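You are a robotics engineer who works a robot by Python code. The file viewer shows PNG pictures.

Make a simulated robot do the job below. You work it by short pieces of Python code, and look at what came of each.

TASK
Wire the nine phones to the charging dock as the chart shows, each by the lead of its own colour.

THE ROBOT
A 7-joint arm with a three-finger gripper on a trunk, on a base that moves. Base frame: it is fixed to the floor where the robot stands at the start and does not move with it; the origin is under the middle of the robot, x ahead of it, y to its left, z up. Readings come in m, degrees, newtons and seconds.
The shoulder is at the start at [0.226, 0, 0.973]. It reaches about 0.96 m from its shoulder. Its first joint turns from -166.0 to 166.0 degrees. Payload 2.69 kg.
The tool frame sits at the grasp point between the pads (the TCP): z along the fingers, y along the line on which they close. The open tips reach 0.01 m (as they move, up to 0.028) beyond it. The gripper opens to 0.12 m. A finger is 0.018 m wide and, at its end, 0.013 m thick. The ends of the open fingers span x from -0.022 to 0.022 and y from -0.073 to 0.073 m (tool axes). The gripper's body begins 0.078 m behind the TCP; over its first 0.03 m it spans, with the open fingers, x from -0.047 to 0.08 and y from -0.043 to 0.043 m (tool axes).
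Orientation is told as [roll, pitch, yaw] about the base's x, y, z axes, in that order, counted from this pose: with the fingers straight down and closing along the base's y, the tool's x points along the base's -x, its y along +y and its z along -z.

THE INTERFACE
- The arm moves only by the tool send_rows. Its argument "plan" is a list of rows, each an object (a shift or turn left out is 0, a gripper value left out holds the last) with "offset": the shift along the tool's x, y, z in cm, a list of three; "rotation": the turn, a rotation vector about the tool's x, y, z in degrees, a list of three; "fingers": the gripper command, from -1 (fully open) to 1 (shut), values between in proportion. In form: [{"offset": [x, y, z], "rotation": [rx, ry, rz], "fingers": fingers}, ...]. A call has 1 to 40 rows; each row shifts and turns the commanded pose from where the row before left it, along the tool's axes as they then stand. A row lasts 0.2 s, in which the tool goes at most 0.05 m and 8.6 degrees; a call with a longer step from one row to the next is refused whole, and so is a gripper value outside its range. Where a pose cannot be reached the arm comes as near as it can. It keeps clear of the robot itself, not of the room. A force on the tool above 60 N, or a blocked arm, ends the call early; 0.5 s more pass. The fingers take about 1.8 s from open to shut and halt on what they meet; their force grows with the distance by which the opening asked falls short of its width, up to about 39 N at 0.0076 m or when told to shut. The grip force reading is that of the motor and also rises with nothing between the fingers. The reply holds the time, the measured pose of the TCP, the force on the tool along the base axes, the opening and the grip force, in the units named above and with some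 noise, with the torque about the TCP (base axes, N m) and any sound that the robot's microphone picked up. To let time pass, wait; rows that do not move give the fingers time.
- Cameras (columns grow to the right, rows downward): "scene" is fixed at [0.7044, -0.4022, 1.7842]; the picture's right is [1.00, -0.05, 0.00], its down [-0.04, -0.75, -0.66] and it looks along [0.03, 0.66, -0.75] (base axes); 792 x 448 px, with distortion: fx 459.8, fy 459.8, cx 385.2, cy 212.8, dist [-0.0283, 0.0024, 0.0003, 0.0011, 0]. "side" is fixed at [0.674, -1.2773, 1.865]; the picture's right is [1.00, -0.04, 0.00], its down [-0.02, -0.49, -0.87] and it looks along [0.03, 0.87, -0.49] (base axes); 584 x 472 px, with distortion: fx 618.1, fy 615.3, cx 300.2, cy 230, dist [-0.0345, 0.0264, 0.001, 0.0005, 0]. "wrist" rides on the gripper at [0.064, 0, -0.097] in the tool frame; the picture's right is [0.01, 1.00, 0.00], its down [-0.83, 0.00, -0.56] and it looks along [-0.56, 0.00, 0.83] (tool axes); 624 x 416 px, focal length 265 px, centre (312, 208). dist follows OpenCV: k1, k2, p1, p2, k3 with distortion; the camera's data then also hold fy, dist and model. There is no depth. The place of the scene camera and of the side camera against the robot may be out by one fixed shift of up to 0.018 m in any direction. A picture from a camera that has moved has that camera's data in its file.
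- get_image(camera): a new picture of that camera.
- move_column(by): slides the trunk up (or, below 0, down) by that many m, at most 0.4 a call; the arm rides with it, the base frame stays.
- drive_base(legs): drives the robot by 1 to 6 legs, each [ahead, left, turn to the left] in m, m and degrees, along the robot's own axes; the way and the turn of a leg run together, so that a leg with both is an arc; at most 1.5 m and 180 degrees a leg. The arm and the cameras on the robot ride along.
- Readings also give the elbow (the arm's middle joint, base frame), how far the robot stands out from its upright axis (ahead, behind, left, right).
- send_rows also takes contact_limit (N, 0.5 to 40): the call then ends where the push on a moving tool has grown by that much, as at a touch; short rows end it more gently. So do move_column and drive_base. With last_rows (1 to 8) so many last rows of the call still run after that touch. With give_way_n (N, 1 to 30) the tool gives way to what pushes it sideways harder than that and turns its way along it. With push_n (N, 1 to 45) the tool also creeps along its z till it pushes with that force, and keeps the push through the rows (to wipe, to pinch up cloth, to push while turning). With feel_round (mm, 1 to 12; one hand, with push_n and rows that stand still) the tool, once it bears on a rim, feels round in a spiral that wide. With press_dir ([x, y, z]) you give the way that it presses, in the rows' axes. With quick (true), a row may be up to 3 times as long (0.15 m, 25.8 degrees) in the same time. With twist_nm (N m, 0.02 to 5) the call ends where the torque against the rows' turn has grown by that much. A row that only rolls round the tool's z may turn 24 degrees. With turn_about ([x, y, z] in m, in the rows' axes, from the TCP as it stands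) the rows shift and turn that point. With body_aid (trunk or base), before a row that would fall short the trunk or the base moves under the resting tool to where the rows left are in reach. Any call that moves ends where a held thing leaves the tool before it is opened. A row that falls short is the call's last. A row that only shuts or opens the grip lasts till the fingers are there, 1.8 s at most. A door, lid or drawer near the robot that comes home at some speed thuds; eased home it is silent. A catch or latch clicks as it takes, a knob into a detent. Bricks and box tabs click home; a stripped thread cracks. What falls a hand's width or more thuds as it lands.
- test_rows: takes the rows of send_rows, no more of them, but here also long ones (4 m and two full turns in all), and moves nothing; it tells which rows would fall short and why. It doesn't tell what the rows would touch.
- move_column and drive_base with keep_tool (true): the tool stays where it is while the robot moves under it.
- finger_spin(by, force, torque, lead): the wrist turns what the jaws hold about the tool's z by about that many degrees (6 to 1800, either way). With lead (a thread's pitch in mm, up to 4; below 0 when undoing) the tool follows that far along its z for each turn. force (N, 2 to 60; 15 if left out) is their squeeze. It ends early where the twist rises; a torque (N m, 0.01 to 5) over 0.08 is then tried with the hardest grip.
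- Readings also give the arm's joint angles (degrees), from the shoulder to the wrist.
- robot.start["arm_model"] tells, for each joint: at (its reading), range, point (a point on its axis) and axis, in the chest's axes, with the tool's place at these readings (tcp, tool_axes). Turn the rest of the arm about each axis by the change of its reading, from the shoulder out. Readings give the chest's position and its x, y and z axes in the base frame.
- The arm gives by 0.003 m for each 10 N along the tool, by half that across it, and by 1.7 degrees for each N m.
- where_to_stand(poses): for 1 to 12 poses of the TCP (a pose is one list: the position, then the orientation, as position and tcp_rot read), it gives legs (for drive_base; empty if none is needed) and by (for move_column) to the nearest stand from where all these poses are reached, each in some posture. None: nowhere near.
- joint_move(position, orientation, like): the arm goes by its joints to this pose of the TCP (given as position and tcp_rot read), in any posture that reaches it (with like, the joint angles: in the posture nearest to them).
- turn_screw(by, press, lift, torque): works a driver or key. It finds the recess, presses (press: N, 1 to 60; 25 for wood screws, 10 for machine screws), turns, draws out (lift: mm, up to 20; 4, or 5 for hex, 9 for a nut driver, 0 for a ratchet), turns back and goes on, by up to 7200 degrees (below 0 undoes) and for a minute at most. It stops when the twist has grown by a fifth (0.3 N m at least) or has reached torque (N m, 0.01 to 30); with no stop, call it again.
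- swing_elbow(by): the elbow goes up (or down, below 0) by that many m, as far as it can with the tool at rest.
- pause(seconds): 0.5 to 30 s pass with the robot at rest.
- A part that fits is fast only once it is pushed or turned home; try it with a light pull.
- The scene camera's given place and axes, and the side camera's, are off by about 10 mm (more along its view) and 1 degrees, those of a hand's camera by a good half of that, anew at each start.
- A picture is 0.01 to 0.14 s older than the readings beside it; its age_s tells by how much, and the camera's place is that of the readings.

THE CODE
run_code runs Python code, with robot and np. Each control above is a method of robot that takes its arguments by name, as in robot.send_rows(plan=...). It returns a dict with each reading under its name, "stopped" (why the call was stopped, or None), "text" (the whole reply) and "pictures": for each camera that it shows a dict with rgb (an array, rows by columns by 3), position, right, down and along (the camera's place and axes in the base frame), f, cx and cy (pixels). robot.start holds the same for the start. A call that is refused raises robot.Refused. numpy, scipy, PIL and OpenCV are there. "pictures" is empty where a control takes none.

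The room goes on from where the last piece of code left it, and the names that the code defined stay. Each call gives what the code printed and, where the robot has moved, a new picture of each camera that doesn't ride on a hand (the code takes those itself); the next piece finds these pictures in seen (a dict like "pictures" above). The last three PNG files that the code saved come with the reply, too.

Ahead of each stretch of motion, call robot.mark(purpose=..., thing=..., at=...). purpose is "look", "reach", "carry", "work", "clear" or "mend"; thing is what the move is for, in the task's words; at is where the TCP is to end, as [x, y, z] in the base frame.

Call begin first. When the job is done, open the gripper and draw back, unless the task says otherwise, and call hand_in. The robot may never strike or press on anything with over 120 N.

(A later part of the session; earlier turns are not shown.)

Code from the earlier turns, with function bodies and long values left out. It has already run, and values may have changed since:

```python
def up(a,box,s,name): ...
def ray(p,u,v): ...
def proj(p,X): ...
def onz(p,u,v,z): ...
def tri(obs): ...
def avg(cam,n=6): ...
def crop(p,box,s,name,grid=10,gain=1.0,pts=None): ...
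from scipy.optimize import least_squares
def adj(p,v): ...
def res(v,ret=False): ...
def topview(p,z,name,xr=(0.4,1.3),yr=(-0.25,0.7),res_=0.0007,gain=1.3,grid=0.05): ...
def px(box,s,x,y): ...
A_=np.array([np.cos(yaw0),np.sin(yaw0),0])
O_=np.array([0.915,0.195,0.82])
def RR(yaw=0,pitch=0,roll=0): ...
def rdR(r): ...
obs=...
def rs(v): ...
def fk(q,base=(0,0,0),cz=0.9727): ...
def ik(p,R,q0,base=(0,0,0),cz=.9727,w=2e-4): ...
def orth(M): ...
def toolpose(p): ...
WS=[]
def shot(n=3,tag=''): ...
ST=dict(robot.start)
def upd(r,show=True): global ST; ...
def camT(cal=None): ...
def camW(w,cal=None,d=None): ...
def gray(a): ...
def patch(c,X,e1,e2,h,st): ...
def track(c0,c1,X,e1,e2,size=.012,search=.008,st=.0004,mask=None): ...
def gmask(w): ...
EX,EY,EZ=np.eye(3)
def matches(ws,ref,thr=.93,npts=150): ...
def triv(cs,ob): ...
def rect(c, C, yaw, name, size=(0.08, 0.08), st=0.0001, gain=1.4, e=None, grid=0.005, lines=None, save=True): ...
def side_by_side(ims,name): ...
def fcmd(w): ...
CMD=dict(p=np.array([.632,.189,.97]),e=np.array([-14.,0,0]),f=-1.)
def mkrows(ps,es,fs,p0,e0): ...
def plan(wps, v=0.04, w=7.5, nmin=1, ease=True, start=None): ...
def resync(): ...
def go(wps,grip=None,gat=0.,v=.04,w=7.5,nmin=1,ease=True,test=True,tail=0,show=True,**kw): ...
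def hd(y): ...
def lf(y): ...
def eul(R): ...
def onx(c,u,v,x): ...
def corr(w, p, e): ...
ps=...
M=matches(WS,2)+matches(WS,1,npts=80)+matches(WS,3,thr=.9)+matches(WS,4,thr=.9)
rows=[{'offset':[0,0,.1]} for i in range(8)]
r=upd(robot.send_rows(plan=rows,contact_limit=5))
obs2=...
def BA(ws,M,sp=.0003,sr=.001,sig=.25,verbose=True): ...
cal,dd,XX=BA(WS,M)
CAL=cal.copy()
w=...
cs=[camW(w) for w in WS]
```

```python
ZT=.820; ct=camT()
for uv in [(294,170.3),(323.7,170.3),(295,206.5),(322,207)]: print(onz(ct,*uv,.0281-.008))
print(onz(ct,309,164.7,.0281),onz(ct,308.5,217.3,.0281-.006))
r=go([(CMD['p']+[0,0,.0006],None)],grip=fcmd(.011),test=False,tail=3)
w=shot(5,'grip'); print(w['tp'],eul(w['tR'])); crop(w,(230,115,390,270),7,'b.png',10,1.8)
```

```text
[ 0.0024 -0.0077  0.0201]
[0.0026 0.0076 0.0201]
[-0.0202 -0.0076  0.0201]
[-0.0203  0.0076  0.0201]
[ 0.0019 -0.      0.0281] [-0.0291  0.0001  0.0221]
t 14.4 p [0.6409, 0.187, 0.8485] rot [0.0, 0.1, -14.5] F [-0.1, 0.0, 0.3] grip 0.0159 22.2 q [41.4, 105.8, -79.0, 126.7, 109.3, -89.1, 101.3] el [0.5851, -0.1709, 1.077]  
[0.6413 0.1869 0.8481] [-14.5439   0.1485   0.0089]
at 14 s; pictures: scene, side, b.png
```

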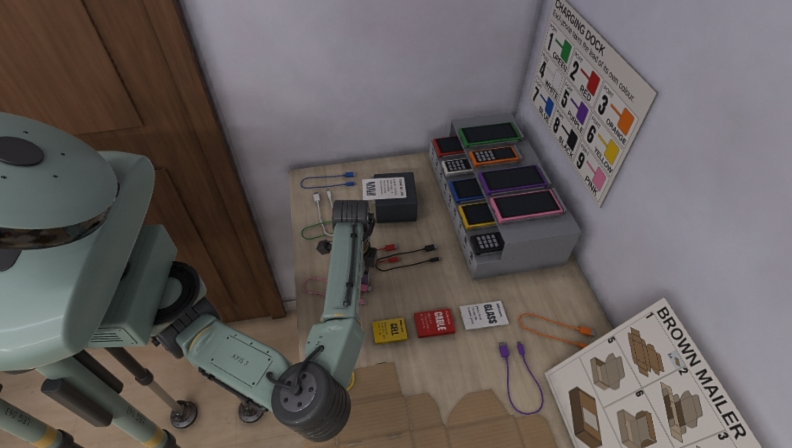

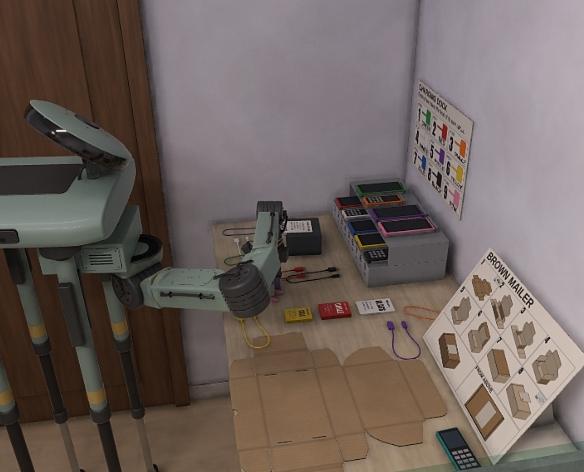

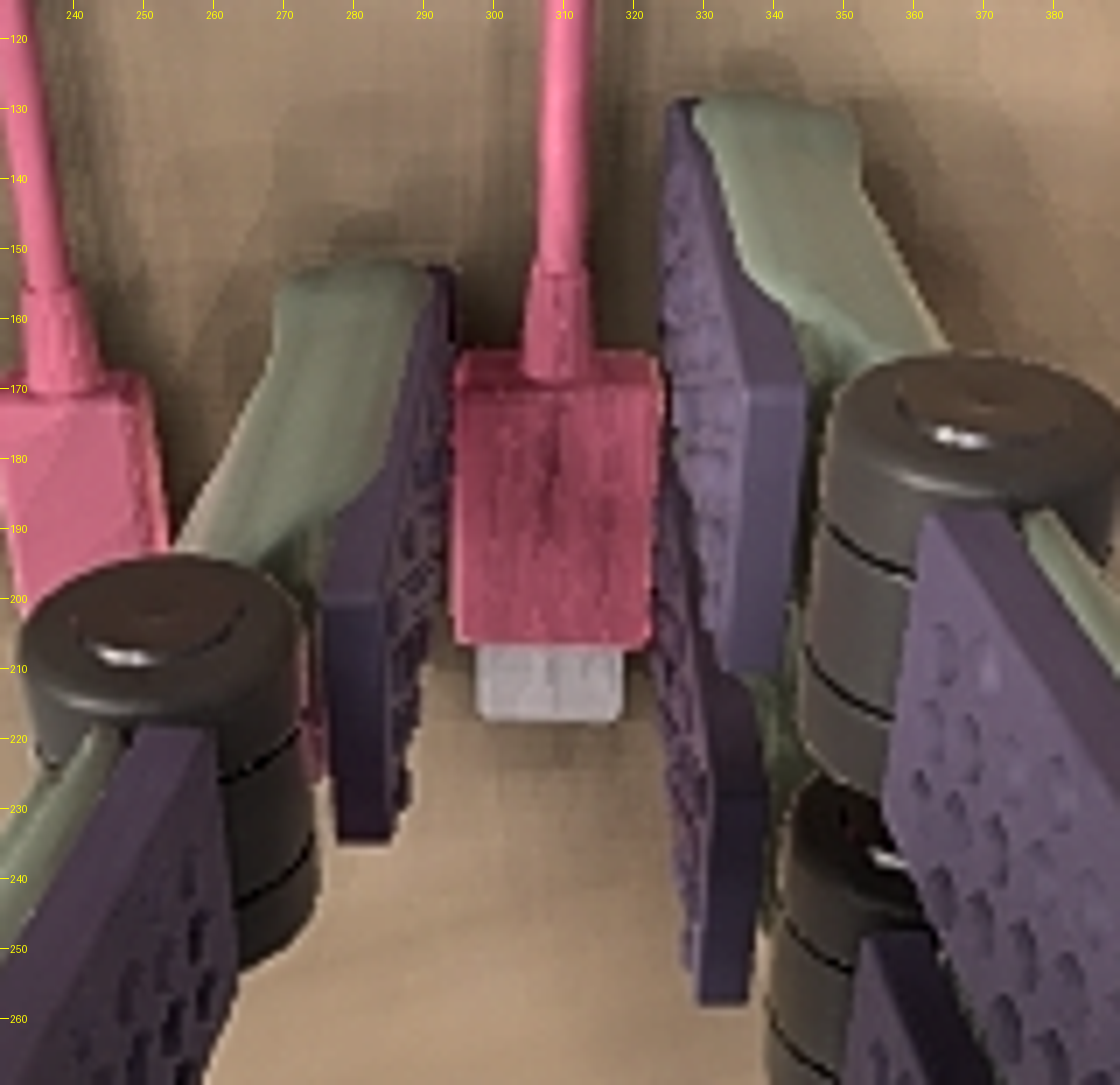

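```python
rows=[{'fingers':fcmd(.020)},{'offset':[.27,0,-.03]},{},{'fingers':fcmd(.011)},{}]
r=upd(robot.send_rows(plan=rows)); CMD['p']=CMD['p']+RR(*CMD['e'])@[.0027,0,-.0003]
w=shot(5,'grip'); print(w['tp'],eul(w['tR']),CMD); crop(w,(260,135,360,245),9,'b.png',10,1.8)
```

```text
t 16.3 p [0.6374, 0.1881, 0.8497] rot [0.0, 0.0, -14.5] F [-0.1, -0.1, -0.4] grip 0.0159 22.2 q [41.3, 106.0, -78.7, 127.1, 109.5, -89.1, 101.8] el [0.5884, -0.1691, 1.0822]  
[0.6378 0.188  0.8491] [-14.4551   0.0654  -0.0174] {'p': array([0.6383, 0.1877, 0.8493]), 'e': array([-14.5,   0.1,   0. ]), 'f': 0.8166666666666667}
at 16 s; pictures: scene, side, b.png
```

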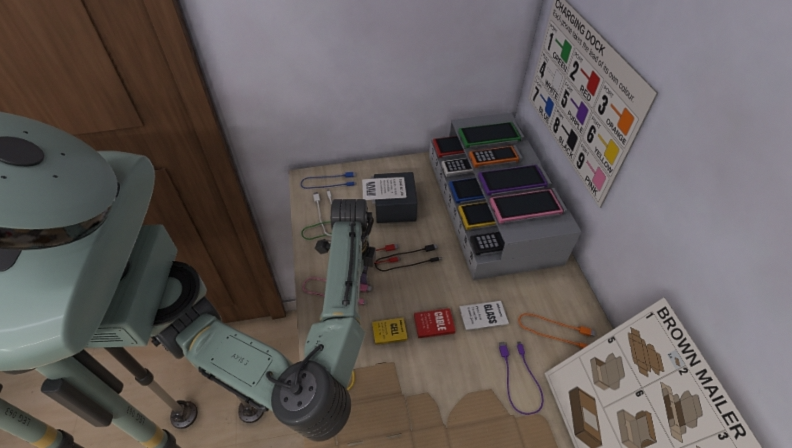

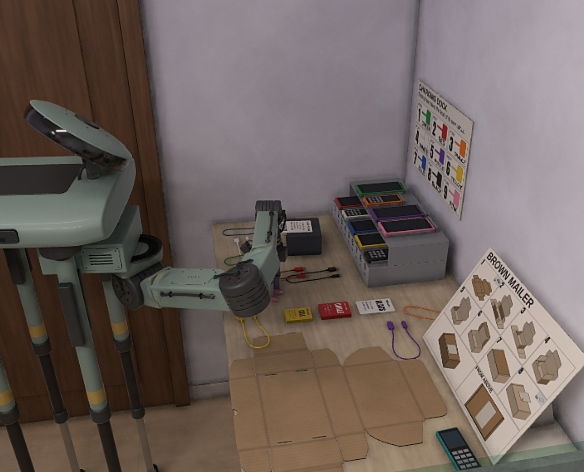

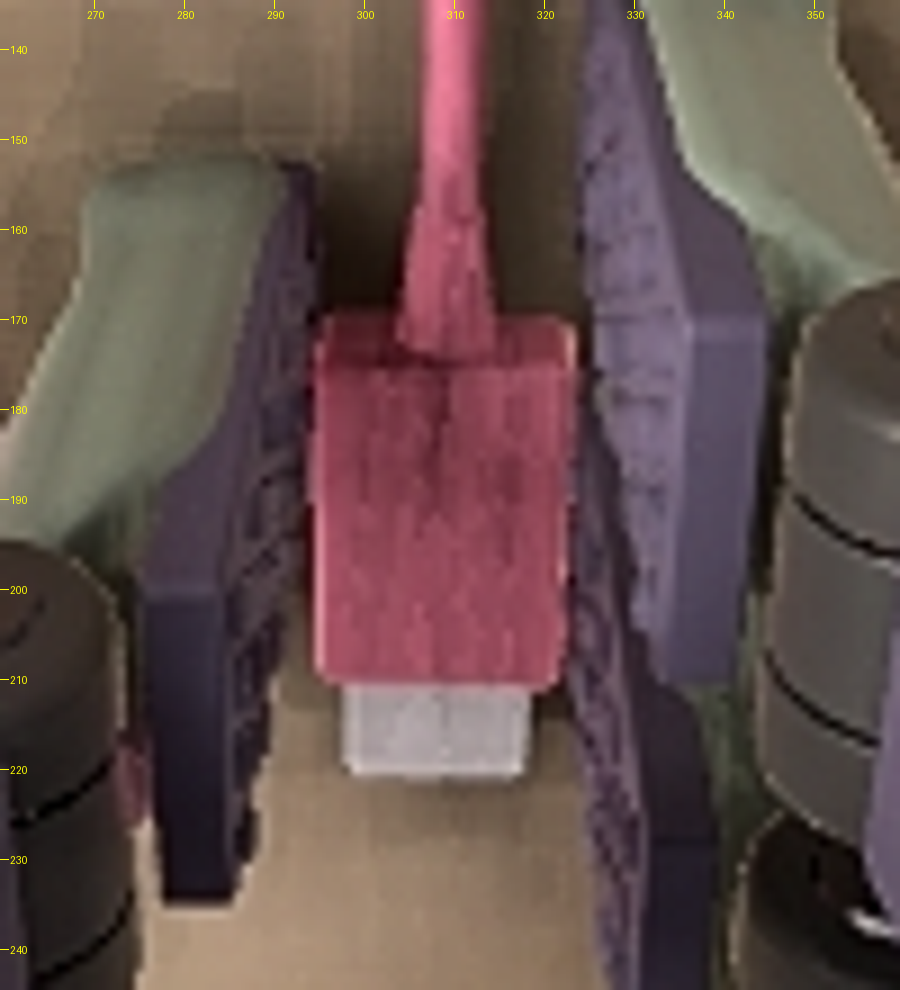

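```python
def blob(w,uv,r=5):
    # dark blob centroid near uv
    g=gray(w['rgb']); u,v=uv
    for it in range(3):
        u0,v0=int(round(u)),int(round(v)); ru=int(r*1.0); rv=max(3,int(r*.6))
        a=g[v0-rv:v0+rv+1,u0-ru:u0+ru+1]; bg=np.percentile(a,70); m=np.clip(bg*.92-a,0,None)
        V,U=np.mgrid[v0-rv:v0+rv+1,u0-ru:u0+ru+1]; u=(m*U).sum()/m.sum(); v=(m*V).sum()/m.sum()
    return np.array([u,v])
cs=[camW(w) for w in WS[:3]]; PT={}
for i,(x,y) in enumerate([(1200,882),(1092,890),(985,898),(880,906),(775,914),(672,921),(570,929),(470,937),(370,944)]):
    uv0=blob(WS[0],px((200,130),5,x,y)); o,d=ray(cs[0],*uv0); X_=o+d*((O_-o)@A_)/(d@A_)
    ob={0:uv0,1:blob(WS[1],proj(cs[1],X_))}
    if i+1 in (4,7,8,9): ob[2]=blob(WS[2],proj(cs[2],X_),8)
    PT[i+1]=triv(cs,ob); print(i+1,PT[i+1],[np.round(proj(cs[k],PT[i+1])-ob[k],2) for k in ob])
```

```text
1 [0.8585 0.6072 0.85  ] [array([0.04, 0.  ]), array([0.01, 0.  ])]
2 [0.8661 0.5607 0.8492] [array([0.04, 0.  ]), array([0.01, 0.01])]
3 [0.8723 0.5134 0.8496] [array([ 0.05, -0.  ]), array([-0.  ,  0.01])]
4 [0.8803 0.4665 0.8486] [array([ 0.13, -0.01]), array([-0.09,  0.01]), array([0.  , 0.01])]
5 [0.8864 0.4193 0.849 ] [array([ 0.05, -0.01]), array([-0.01,  0.02])]
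6 [0.8918 0.3715 0.8498] [array([0.03, 0.  ]), array([0.02, 0.  ])]
7 [0.8985 0.3245 0.8496] [array([ 0.03, -0.01]), array([ 0.02, -0.04]), array([0.03, 0.09])]
8 [0.9074 0.2775 0.8481] [array([ 0.07, -0.03]), array([-0.04,  0.07]), array([ 0.02, -0.06])]
9 [0.9136 0.2301 0.8484] [array([ 0.  , -0.01]), array([0.01, 0.06]), array([ 0.04, -0.07])]
at 16 s; pictures: none, as the robot has not moved
```

```python
YD=8.0; A_=hd(YD);B_=lf(YD)
robot.mark(purpose='carry',thing='pink lead to port 9',at=[0.889,0.227,0.874])
tgt=np.array([.913,.230,.849])-A_*(.0325+.035)+[0,0,.0251+.02]
p0=CMD['p']
r=go([(p0+[.008,0,.03],None),([.72,.195,.925],-5),(tgt,YD)],v=.03)
w=shot(5,'front9'); print(w['tp'],eul(w['tR'])); crop(w,(0,0,624,416),2,'a.png',0,1.2); crop(w,(250,150,370,300),7,'b.png',10,1.5)
```

```text
t 19.1 p [0.8443, 0.2205, 0.8929] rot [0.3, -0.1, 8.0] F [0.3, -0.8, -0.4] grip 0.0159 22.8 q [22.9, 103.7, -82.4, 81.4, 102.8, -99.0, 52.5] el [0.6407, -0.0743, 1.0629]  
OFF by [-0.0019 -0.0001 -0.0012] clock: 19.1
position: [0.8443, 0.2205, 0.8929]
tcp_rot: [0.3, -0.1, 8.0]
ft_force: [0.3, -0.8, -0.4]
wrist_torque: [0.03, -0.02, 0.0]
grip_width: 0.0159
grasp_force: 22.8
joint angles: [22.9, 103.7, -82.4, 81.4, 102.8, -99.0, 52.5]
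elbow: [0.6407, -0.0743, 1.0629]
joints allow a turn about the tool's z of: [120.0, -220.0]
trunk travel left (down, up): [-0.55, 0.063]
robot x, y, heading: [0.0814, 0.0278, 0.3]
stands out: [0.815, 0.306, 0.306, 0.306]
chest position: [0.2058, 0.0305, 0.9714]
chest axes: [[1.0, 0.0022, 0.0001], [-0.0022, 1.0, 0.0], [-0.0001, 0.0, 1.0]]
[0.8459 0.2204 0.8929] [ 8.0435 -0.1507  0.3753]
at 19 s; pictures: scene, side, a.png, b.png
```

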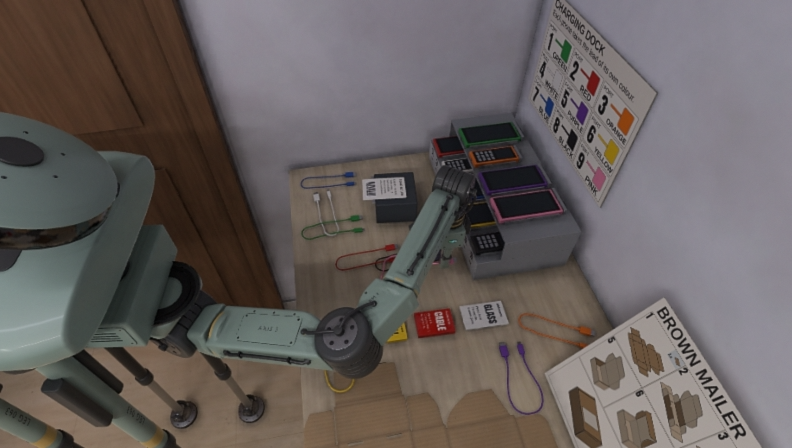

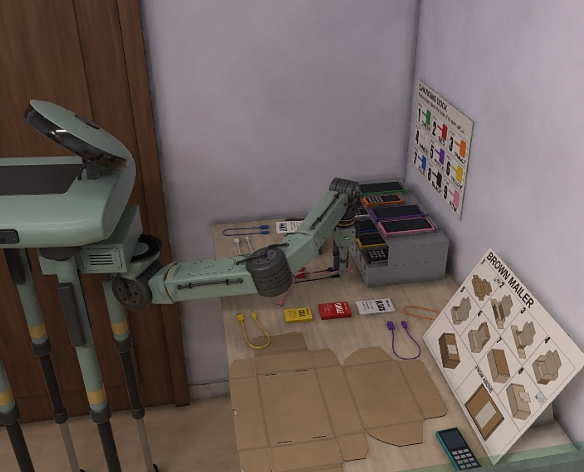

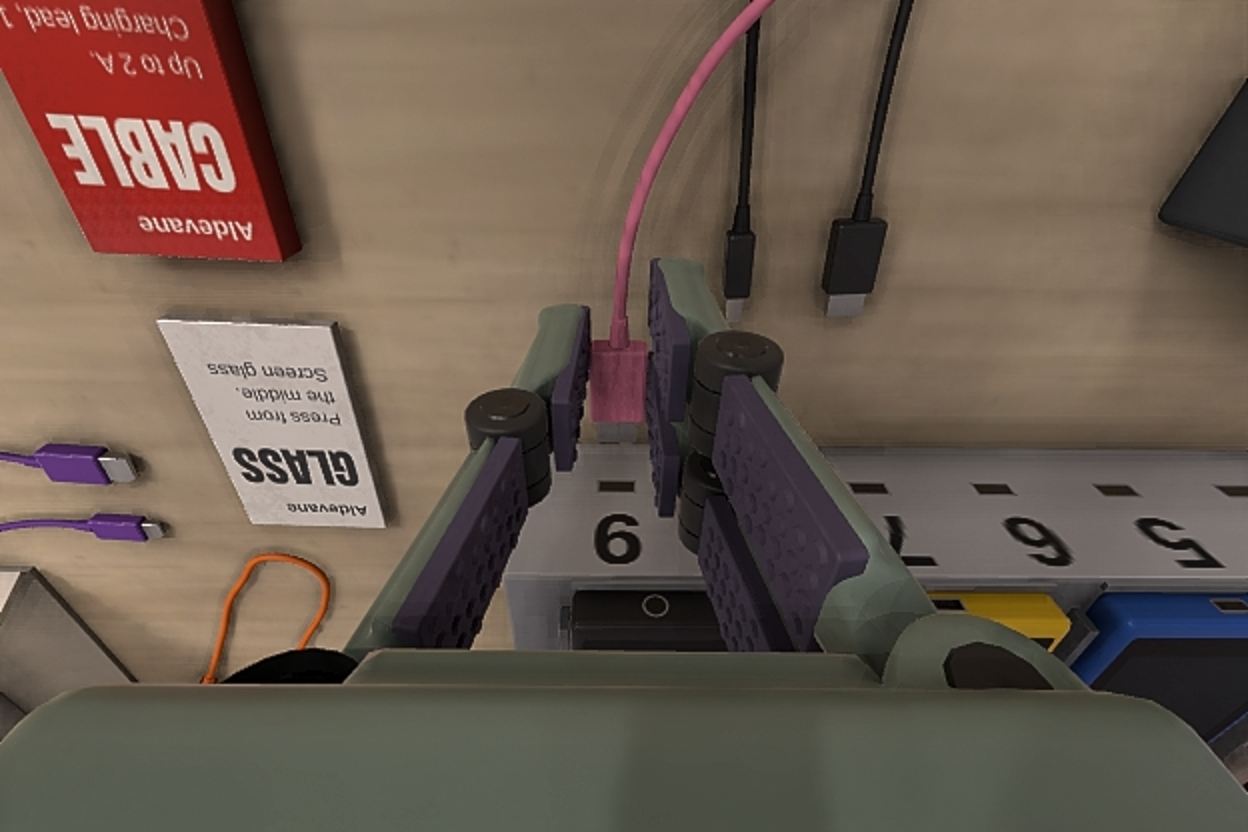

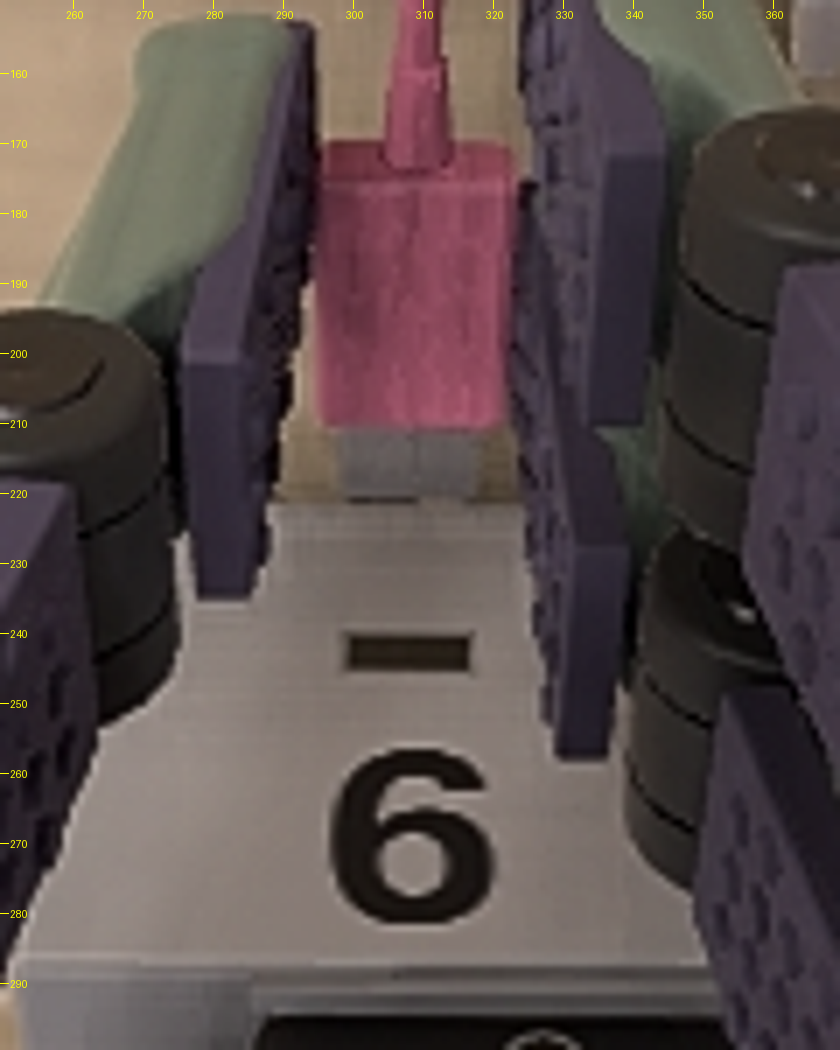

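```python
def edge_v(w,u0,u1,v,r=4):
    g=w['rgb'][int(v)-r:int(v)+r+2,int(u0):int(u1)].astype(float).mean(1); d=np.linalg.norm(np.diff(g,axis=0),axis=1); i=d.argmax()
    a=d[max(i-1,0):i+2]; k=np.arange(max(i-1,0),max(i-1,0)+len(a)); return int(v)-r+.5+(a*k).sum()/a.sum()
def edge_u(w,v0,v1,u,r=4):
    return edge_v({'rgb':w['rgb'].transpose(1,0,2)},v0,v1,u,r)
w=WS[-1]; c=camW(w)
E=[onz(c,u+4.5,edge_v(w,u,u+10,221.5+(u-305)*.009),ZT) for u in (318-10,430,470,510,550,590)]
for e in E: print(e)
E=np.array(E); k=np.polyfit(E[:,1],E[:,0],1); print('yaw',np.degrees(np.arctan(-k[0])))
u0,u1=edge_u(w,241,245,298.5),edge_u(w,241,245,316.5); v0,v1=edge_v(w,301,315,240,2),edge_v(w,301,315,245,2); print(u0,u1,v0,v1)
def onface(c,u,v,F,n): o,d=ray(c,u,v); return o+d*((np.array(F)-o)@n)/(d@n)
for uv in [(u0,v0),(u1,v1),((u0+u1)/2,(v0+v1)/2)]: print(onface(c,*uv,E[0],A_))
cs=[camW(x) for x in WS[:3]]+[c]
for i in (9,7,6,5):
    ob={k:blob(ww,proj(cs[k],PT[i]),rr) for k,ww,rr in [(0,WS[0],5),(1,WS[1],5),(2,WS[2],8),(3,w,15)] if not(k==2 and i in(5,6))}
    if i==7: ob.pop(3)
    X_=triv(cs,ob); print(i,X_,[np.round(proj(cs[k],X_)-ob[k],2) for k in ob])
crop(seen['side'],(240,230,380,330),7,'a.png',20,1.3); crop(w,(100,0,624,340),2.6,'b.png',20,1.5)
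```

```text
[0.9159 0.2344 0.82  ]
[0.9015 0.3364 0.82  ]
[0.8971 0.3705 0.82  ]
[0.893  0.4051 0.82  ]
[0.8879 0.4393 0.82  ]
[0.8837 0.4744 0.82  ]
yaw 7.618496078001932
299.15250643690166 316.75077019956007 240.22635857544927 245.32936417176046
[0.9173 0.224  0.8435]
[0.9155 0.2371 0.8491]
[0.9164 0.2306 0.8464]
9 [0.9143 0.2301 0.848 ] [array([0.03, 0.01]), array([0.06, 0.1 ]), array([-0.01, -0.03]), array([-0.06, -0.24])]
7 [0.8985 0.3245 0.8496] [array([ 0.03, -0.01]), array([ 0.02, -0.04]), array([0.03, 0.09])]
6 [0.8953 0.3719 0.8473] [array([ 0.01, -0.01]), array([0.08, 0.15]), array([-0.11, -0.34])]
5 [0.8891 0.4198 0.8471] [array([ 0.04, -0.03]), array([0.03, 0.12]), array([-0.07, -0.21])]
at 19 s; pictures: a.png, b.png
```

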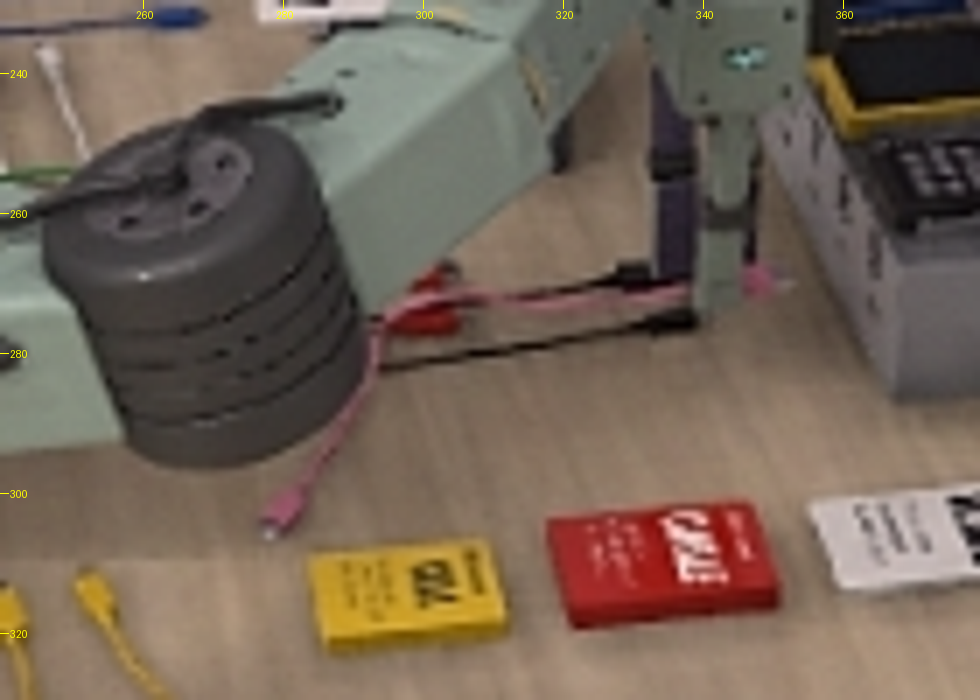

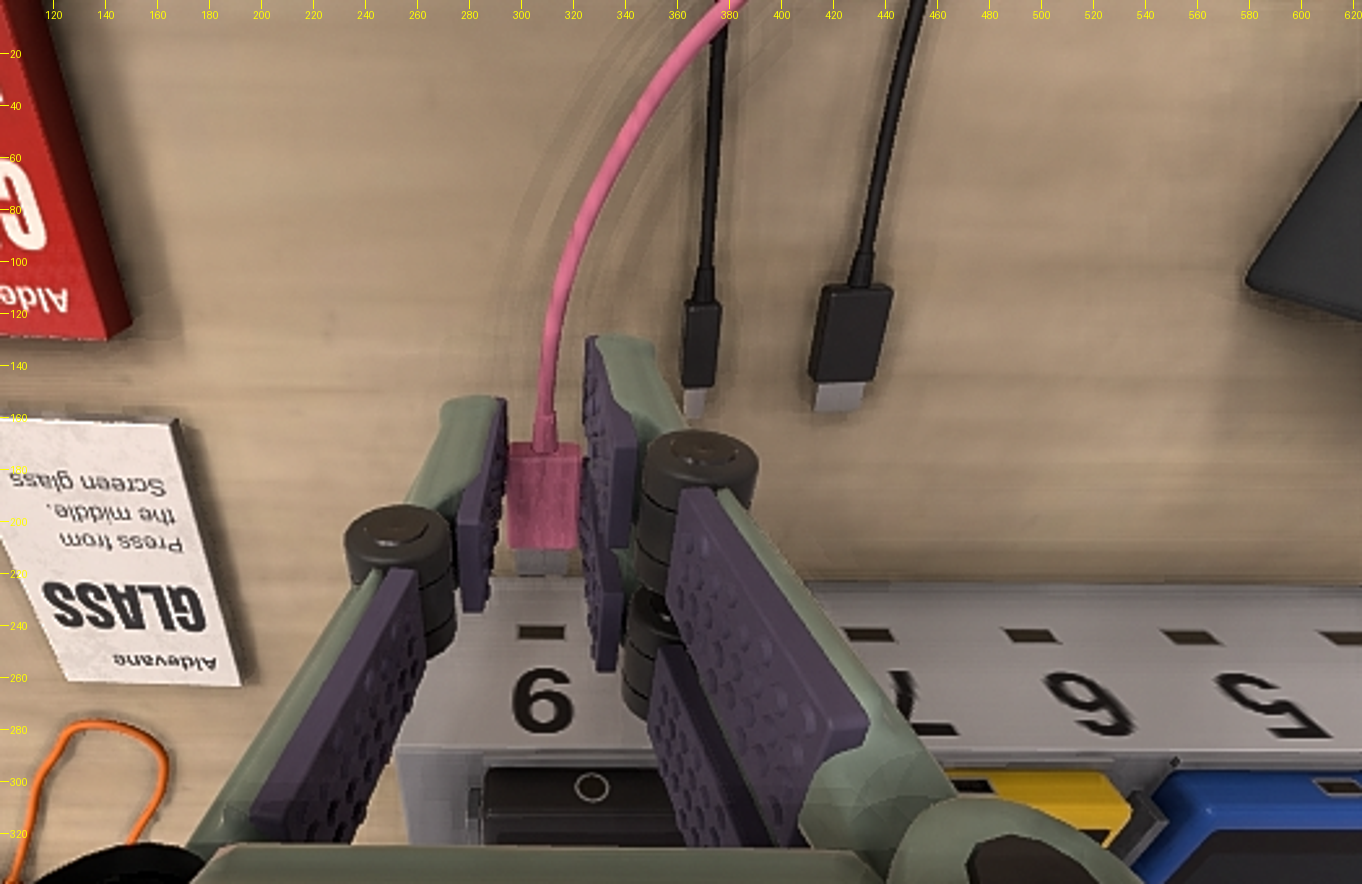

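```python
YD=7.6; A_=hd(YD);B_=lf(YD); ct=camT()
def inhand(w,zax,hw=.008,mw=.006,mh=.00225,hb=.004,vm=215,vr=180,vf=205,show=True):
    out={}
    for nm,v,z,h in [('metal',vm,zax-mh,mw),('rear',vr,zax-hb+.0005,hw),('front',vf,zax-hb+.0005,hw)]:
        x=onz(ct,309,v,z)[0]; l=proj(ct,[x,-h,z])[0]; r_=proj(ct,[x,h,z])[0]
        a=edge_u(w,v-2,v+3,l,3); b=edge_u(w,v-2,v+3,r_,3); P1=onz(ct,a,v,z);P2=onz(ct,b,v,z); out[nm]=(P1+P2)/2
        if show: print(nm,round(a,1),round(b,1),out[nm],'w',round(P2[1]-P1[1],4))
    return out
for ww in WS[-2:]:
    o=inhand(ww,.0251); print(onz(ct,308,edge_v(ww,302,314,210),.0211),onz(ct,308,edge_v(ww,302,314,220,2),.0233), onz(ct,309,(160),.0251), (edge_u(ww,161,165,305)+edge_u(ww,161,165,313))/2)
P9=np.array([.9161,.2305,.8467])
def aim(P,tip,yawp,gap,yd=None):
    # tool pose that puts the plug tip (tool frame) gap before P, plug heading along the dock
    y=(YD if yd is None else yd)-yawp; return P-A_*gap-RR(y)@np.array(tip),y
```

```text
metal 297.7 318.4 [-0.028  -0.0002  0.0228] w 0.0122
rear 294.5 323.6 [-0.004   0.0001  0.0216] w 0.0156
front 294.7 322.7 [-0.02    0.0001  0.0216] w 0.0159
[-0.0235 -0.0003  0.0211] [-0.0325 -0.0002  0.0233] [ 0.006  -0.0001  0.0251] 308.970672169379
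metal 297.5 318.3 [-0.028  -0.0003  0.0228] w 0.0122
rear 294.9 323.4 [-0.004   0.0001  0.0216] w 0.0153
front 291.6 321.6 [-0.0201 -0.0011  0.0216] w 0.017
[-0.0235 -0.0003  0.0211] [-0.0329 -0.0002  0.0233] [ 0.006  -0.0001  0.0251] 308.85270019110567
at 19 s; pictures: none, as the robot has not moved
```

```python
TIP=[-.0327,-.0003,.0251]
p,y=aim(P9,TIP,-.4,.004); p,e=corr(WS[-1],p,y)
r=go([(p,e)],v=.012)
w=shot(5,'mouth9'); print(w['tp'],eul(w['tR']),aim(P9,TIP,-.4,.004)); c=camW(w)
pts=[P9+B_*s*.0066+EZ*t*.0028 for s in(-1,1) for t in(-1,1)]
crop(w,(280,185,340,250),14,'b.png',10,1.8,pts=proj(c,pts))
```

```text
t 20.6 p [0.8796, 0.2234, 0.8731] rot [0.0, 0.0, 8.1] F [-0.3, -0.1, -0.3] grip 0.0159 22.4 q [18.6, 101.6, -84.6, 72.8, 99.7, -98.6, 47.4] el [0.6501, -0.0507, 1.0488]  
OFF by [-0.0004 -0.0025  0.0001] clock: 20.6
position: [0.8796, 0.2234, 0.8731]
tcp_rot: [0.0, 0.0, 8.1]
ft_force: [-0.3, -0.1, -0.3]
wrist_torque: [0.03, 0.03, 0.02]
grip_width: 0.0159
grasp_force: 22.4
joint angles: [18.6, 101.6, -84.6, 72.8, 99.7, -98.6, 47.4]
elbow: [0.6501, -0.0507, 1.0488]
joints allow a turn about the tool's z of: [130.0, -220.0]
trunk travel left (down, up): [-0.55, 0.063]
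robot x, y, heading: [0.0814, 0.0278, 0.3]
stands out: [0.852, 0.306, 0.306, 0.306]
chest position: [0.2059, 0.0304, 0.9714]
chest axes: [[1.0, 0.0022, 0.0], [-0.0022, 1.0, 0.0], [0.0, 0.0, 1.0]]
[0.881  0.2246 0.8716] [ 8.1164  0.1308 -0.068 ] (array([0.8797, 0.2257, 0.8718]), 8.0)
at 21 s; pictures: scene, side, b.png
```

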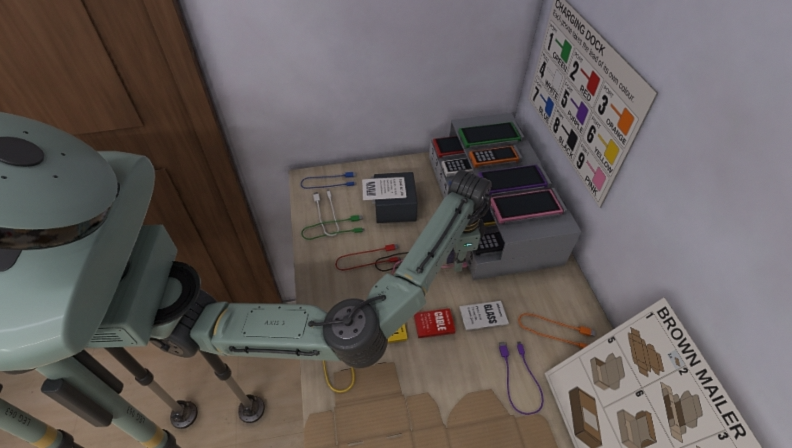

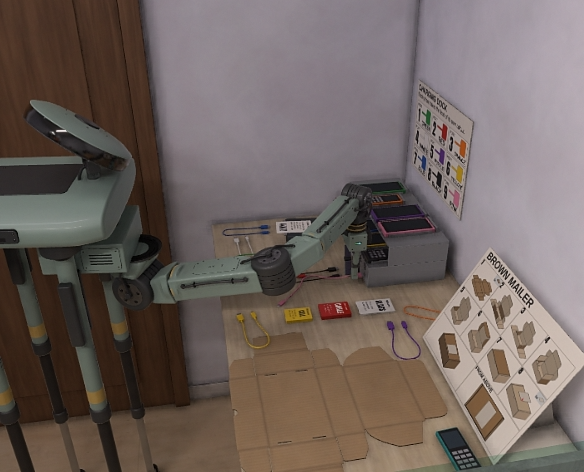

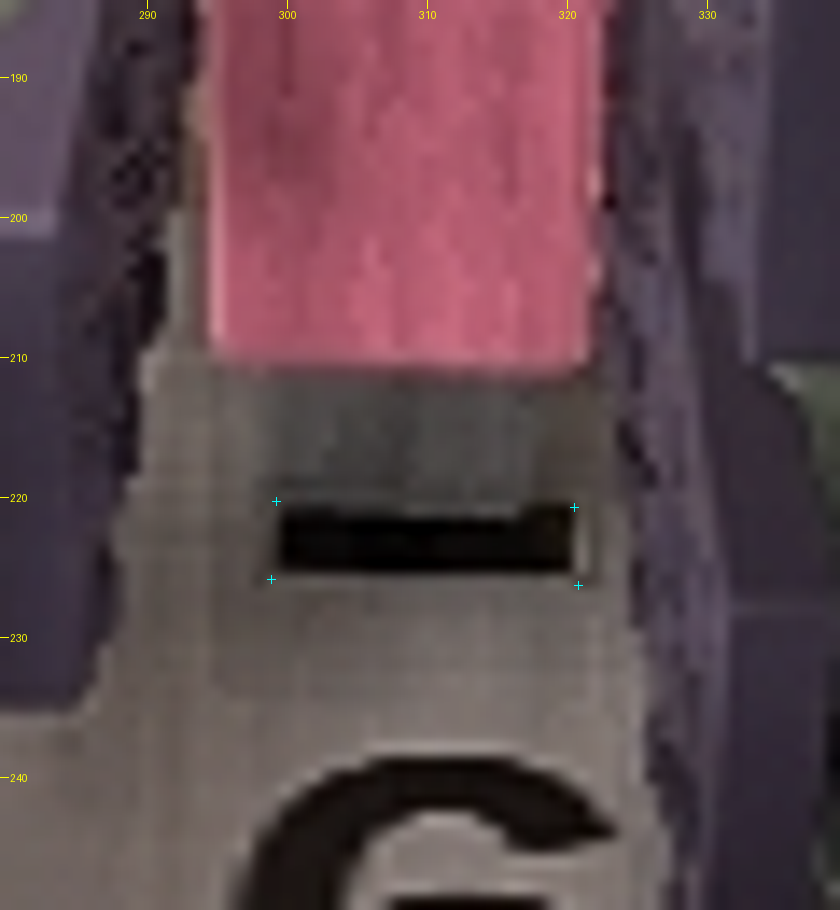

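```python
def st(w,P,tip):
    t=w['tp']+w['tR']@np.array(tip)-P; return np.round(np.array([t@A_,t@B_,t[2]])*1000,2),np.round(eul(w['tR']),2)
print(st(WS[-1],P9,TIP))
robot.mark(purpose='work',thing='press pink plug into port 9',at=[0.893,0.2275,0.872])
p,y=aim(P9,TIP,-.4,.0015); p,e=corr(WS[-1],p,y)
ps=[p]+[p+A_*.0015*k for k in range(1,11)]; es=[e]*11
r=upd(robot.send_rows(plan=mkrows(ps,es,[None]*11,CMD['p'],CMD['e']),contact_limit=14)); print(r['text'][-350:])
w=shot(5,'in9'); print(st(w,P9,TIP)); c=camW(w)
crop(w,(280,160,340,250),10,'b.png',10,1.8,pts=proj(c,pts))
```

```text
(array([-2.89, -1.28, -0.31]), array([ 8.12,  0.13, -0.07]))
t 23.5 p [0.891, 0.228, 0.8731] rot [-0.4, 0.9, 7.9] F [-3.7, 0.6, -0.6] grip 0.0159 22.0 q [16.4, 102.3, -86.0, 68.4, 100.4, -99.0, 45.4] el [0.6517, -0.0335, 1.0511] STOP stopped in row 11: the force on the tool changed by as much as was asked; the commanded pose now lies on the row's line, as far along as the tool got
ading: [0.0769, 0.0293, 0.1]
stands out: [0.865, 0.306, 0.306, 0.306]
chest position: [0.2056, 0.0291, 0.9715]
chest axes: [[1.0, 0.0023, 0.0003], [-0.0023, 1.0, 0.0], [-0.0003, 0.0, 1.0]]
heard: snap
stopped in row 11: the force on the tool changed by as much as was asked; the commanded pose now lies on the row's line, as far along as the tool got
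(array([ 6.95,  1.4 , -0.41]), array([ 7.97,  0.85, -0.4 ]))
at 24 s; pictures: scene, side, b.png
```

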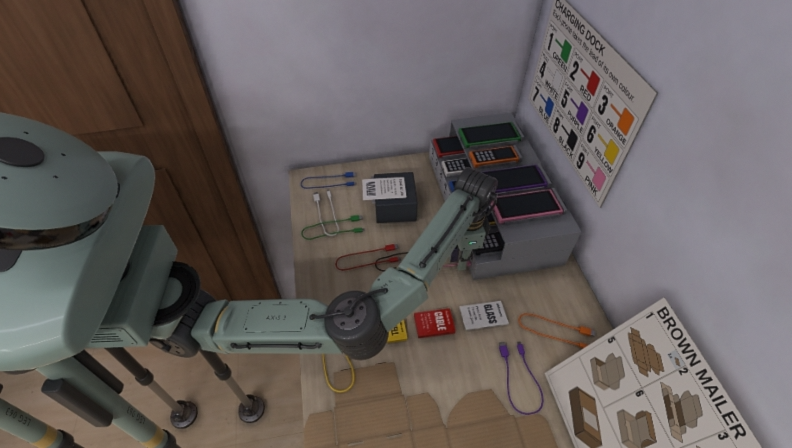

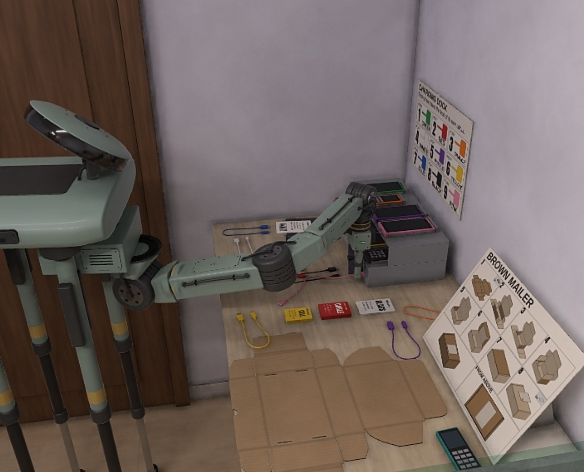

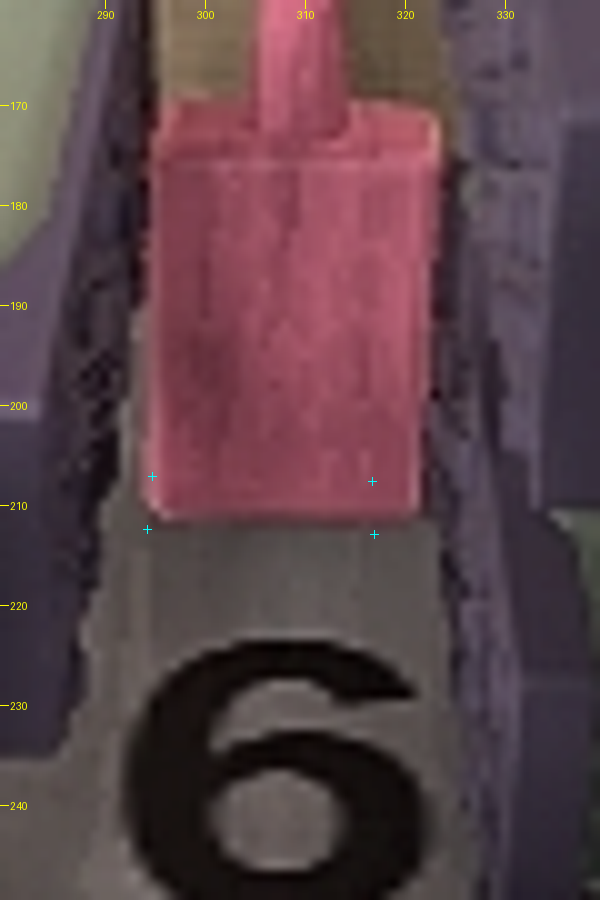

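```python
def heard(r): return [l for l in r['text'].split('\n') if l.startswith('heard')]
resync(); Rc=RR(*CMD['e'])
rows=[{'offset':[float(x) for x in Rc.T@(-A_)*.04]} for i in range(5)]+[{},{},{}]
r=upd(robot.send_rows(plan=rows,contact_limit=6.5)); print(r['text'][-400:])
w=shot(5,'pull9'); print(st(w,P9,TIP)); c=camW(w)
crop(w,(280,160,340,250),10,'b.png',10,1.8,pts=proj(c,pts))
```

```text
t 25.3 p [0.8905, 0.2278, 0.8726] rot [-0.1, -0.1, 7.9] F [3.0, -0.1, -0.4] grip 0.0159 22.2 q [17.2, 102.2, -85.6, 69.9, 99.9, -98.2, 46.2] el [0.6514, -0.0385, 1.0507]  
2
joint angles: [17.2, 102.2, -85.6, 69.9, 99.9, -98.2, 46.2]
elbow: [0.6514, -0.0385, 1.0507]
joints allow a turn about the tool's z of: [130.0, -210.0]
trunk travel left (down, up): [-0.549, 0.064]
robot x, y, heading: [0.0768, 0.0293, 0.1]
stands out: [0.86, 0.306, 0.306, 0.306]
chest position: [0.2058, 0.029, 0.9714]
chest axes: [[1.0, 0.0022, -0.0002], [-0.0022, 1.0, 0.0], [0.0002, 0.0, 1.0]]
(array([5.71, 1.26, 0.16]), array([ 7.91, -0.03, -0.14]))
at 25 s; pictures: scene, side, b.png
```

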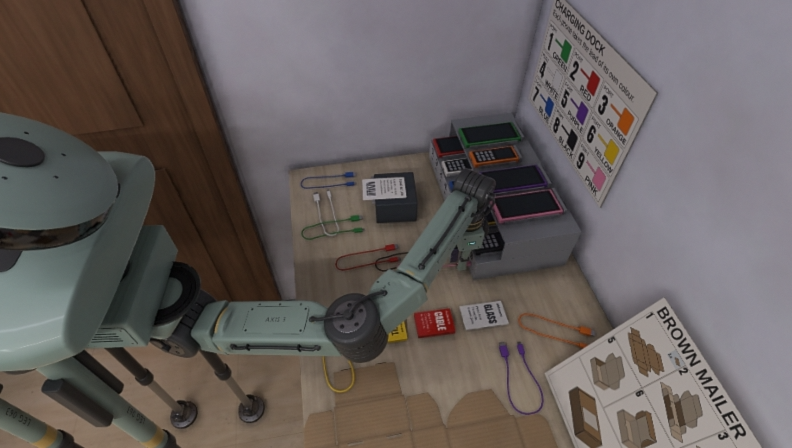

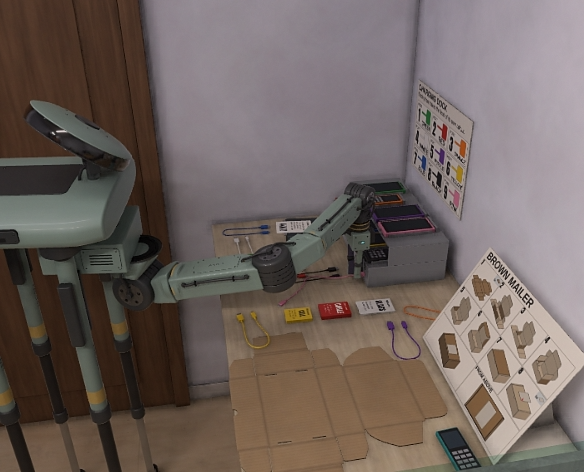

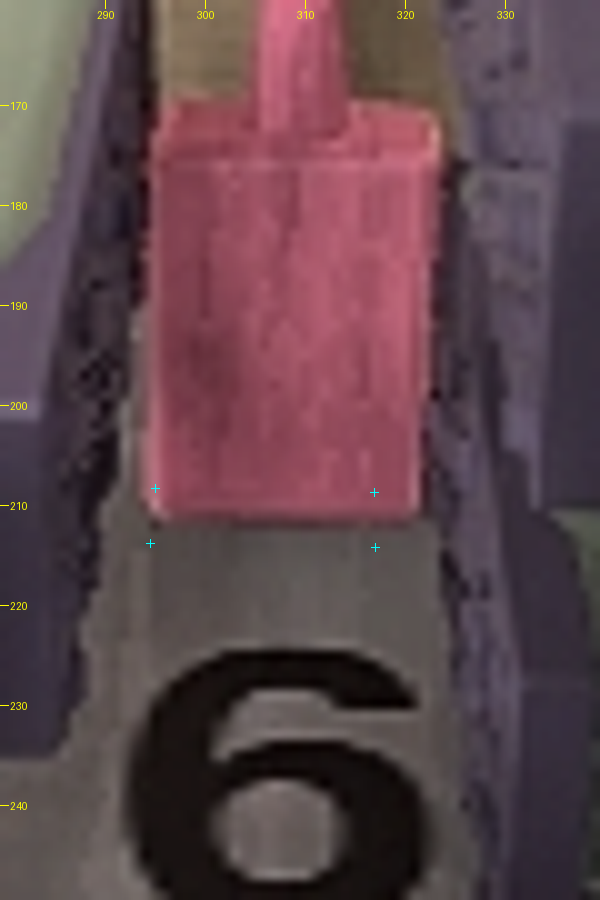

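```python
def sync():
    w=shot(1,'sync'); WS.pop(); e=eul(w['tR']); e[0]+=360*round((CMD['e'][0]-e[0])/360); CMD['p']=w['tp'].copy(); CMD['e']=e
_go=go
def go(wps,grip=None,gat=0.,v=.04,w=7.5,nmin=1,ease=True,test=True,tail=0,head=0,show=True,**kw):
    ps,es=plan(wps,v,w,nmin,ease); ps=[CMD['p']]*head+list(ps)+[ps[-1]]*tail; es=[CMD['e']]*head+list(es)+[es[-1]]*tail; n=len(ps); fs=[None]*n
    if grip is not None:
        for (g_,at) in (grip if isinstance(grip,list) else [(grip,gat)]):
            for i in range(min(int(at*n),n-1),n): fs[i]=g_
    rows=mkrows(ps,es,fs,CMD['p'],CMD['e'])
    if test:
        t=robot.test_rows(plan=rows[:40])['text']
        if not t.startswith('every row is in reach'): print('TEST:',t); return None
    for k in range(0,n,40):
        r=upd(robot.send_rows(plan=rows[k:k+40],**kw),show)
        if heard(r): print(heard(r))
        if r['stopped']: sync(); break
    else:
        CMD['p']=np.array(ps[-1]);CMD['e']=np.array(es[-1])
        if np.linalg.norm(CMD['p']-ST['position'])>.005: print('OFF by',np.array(ST['position'])-CMD['p'])
    return r
CMD['p']=CMD['p']-A_*.002
robot.mark(purpose='clear',thing='pink plug in port 9',at=[0.88,0.228,0.95])
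p0=CMD['p']
r=go([(p0+[0,0,.025]-A_*.003,None),(p0+[0,0,.085]-A_*.03,None),([.77,.275,1.0],10)],grip=fcmd(.027),head=1)
w=shot(5,'over_black'); crop(w,(0,0,624,416),2,'a.png',0,1.2); crop(seen['side'],(240,230,380,330),7,'b.png',20,1.3)
```

```text
t 27.9 p [0.7718, 0.274, 0.9958] rot [0.3, -1.0, 9.8] F [0.0, 0.3, -0.4] grip 0.0272 0.0 q [18.6, 112.1, -74.6, 84.1, 110.7, -105.7, 61.9] el [0.6326, -0.0415, 1.118]
at 28 s; pictures: scene, side, a.png, b.png
```

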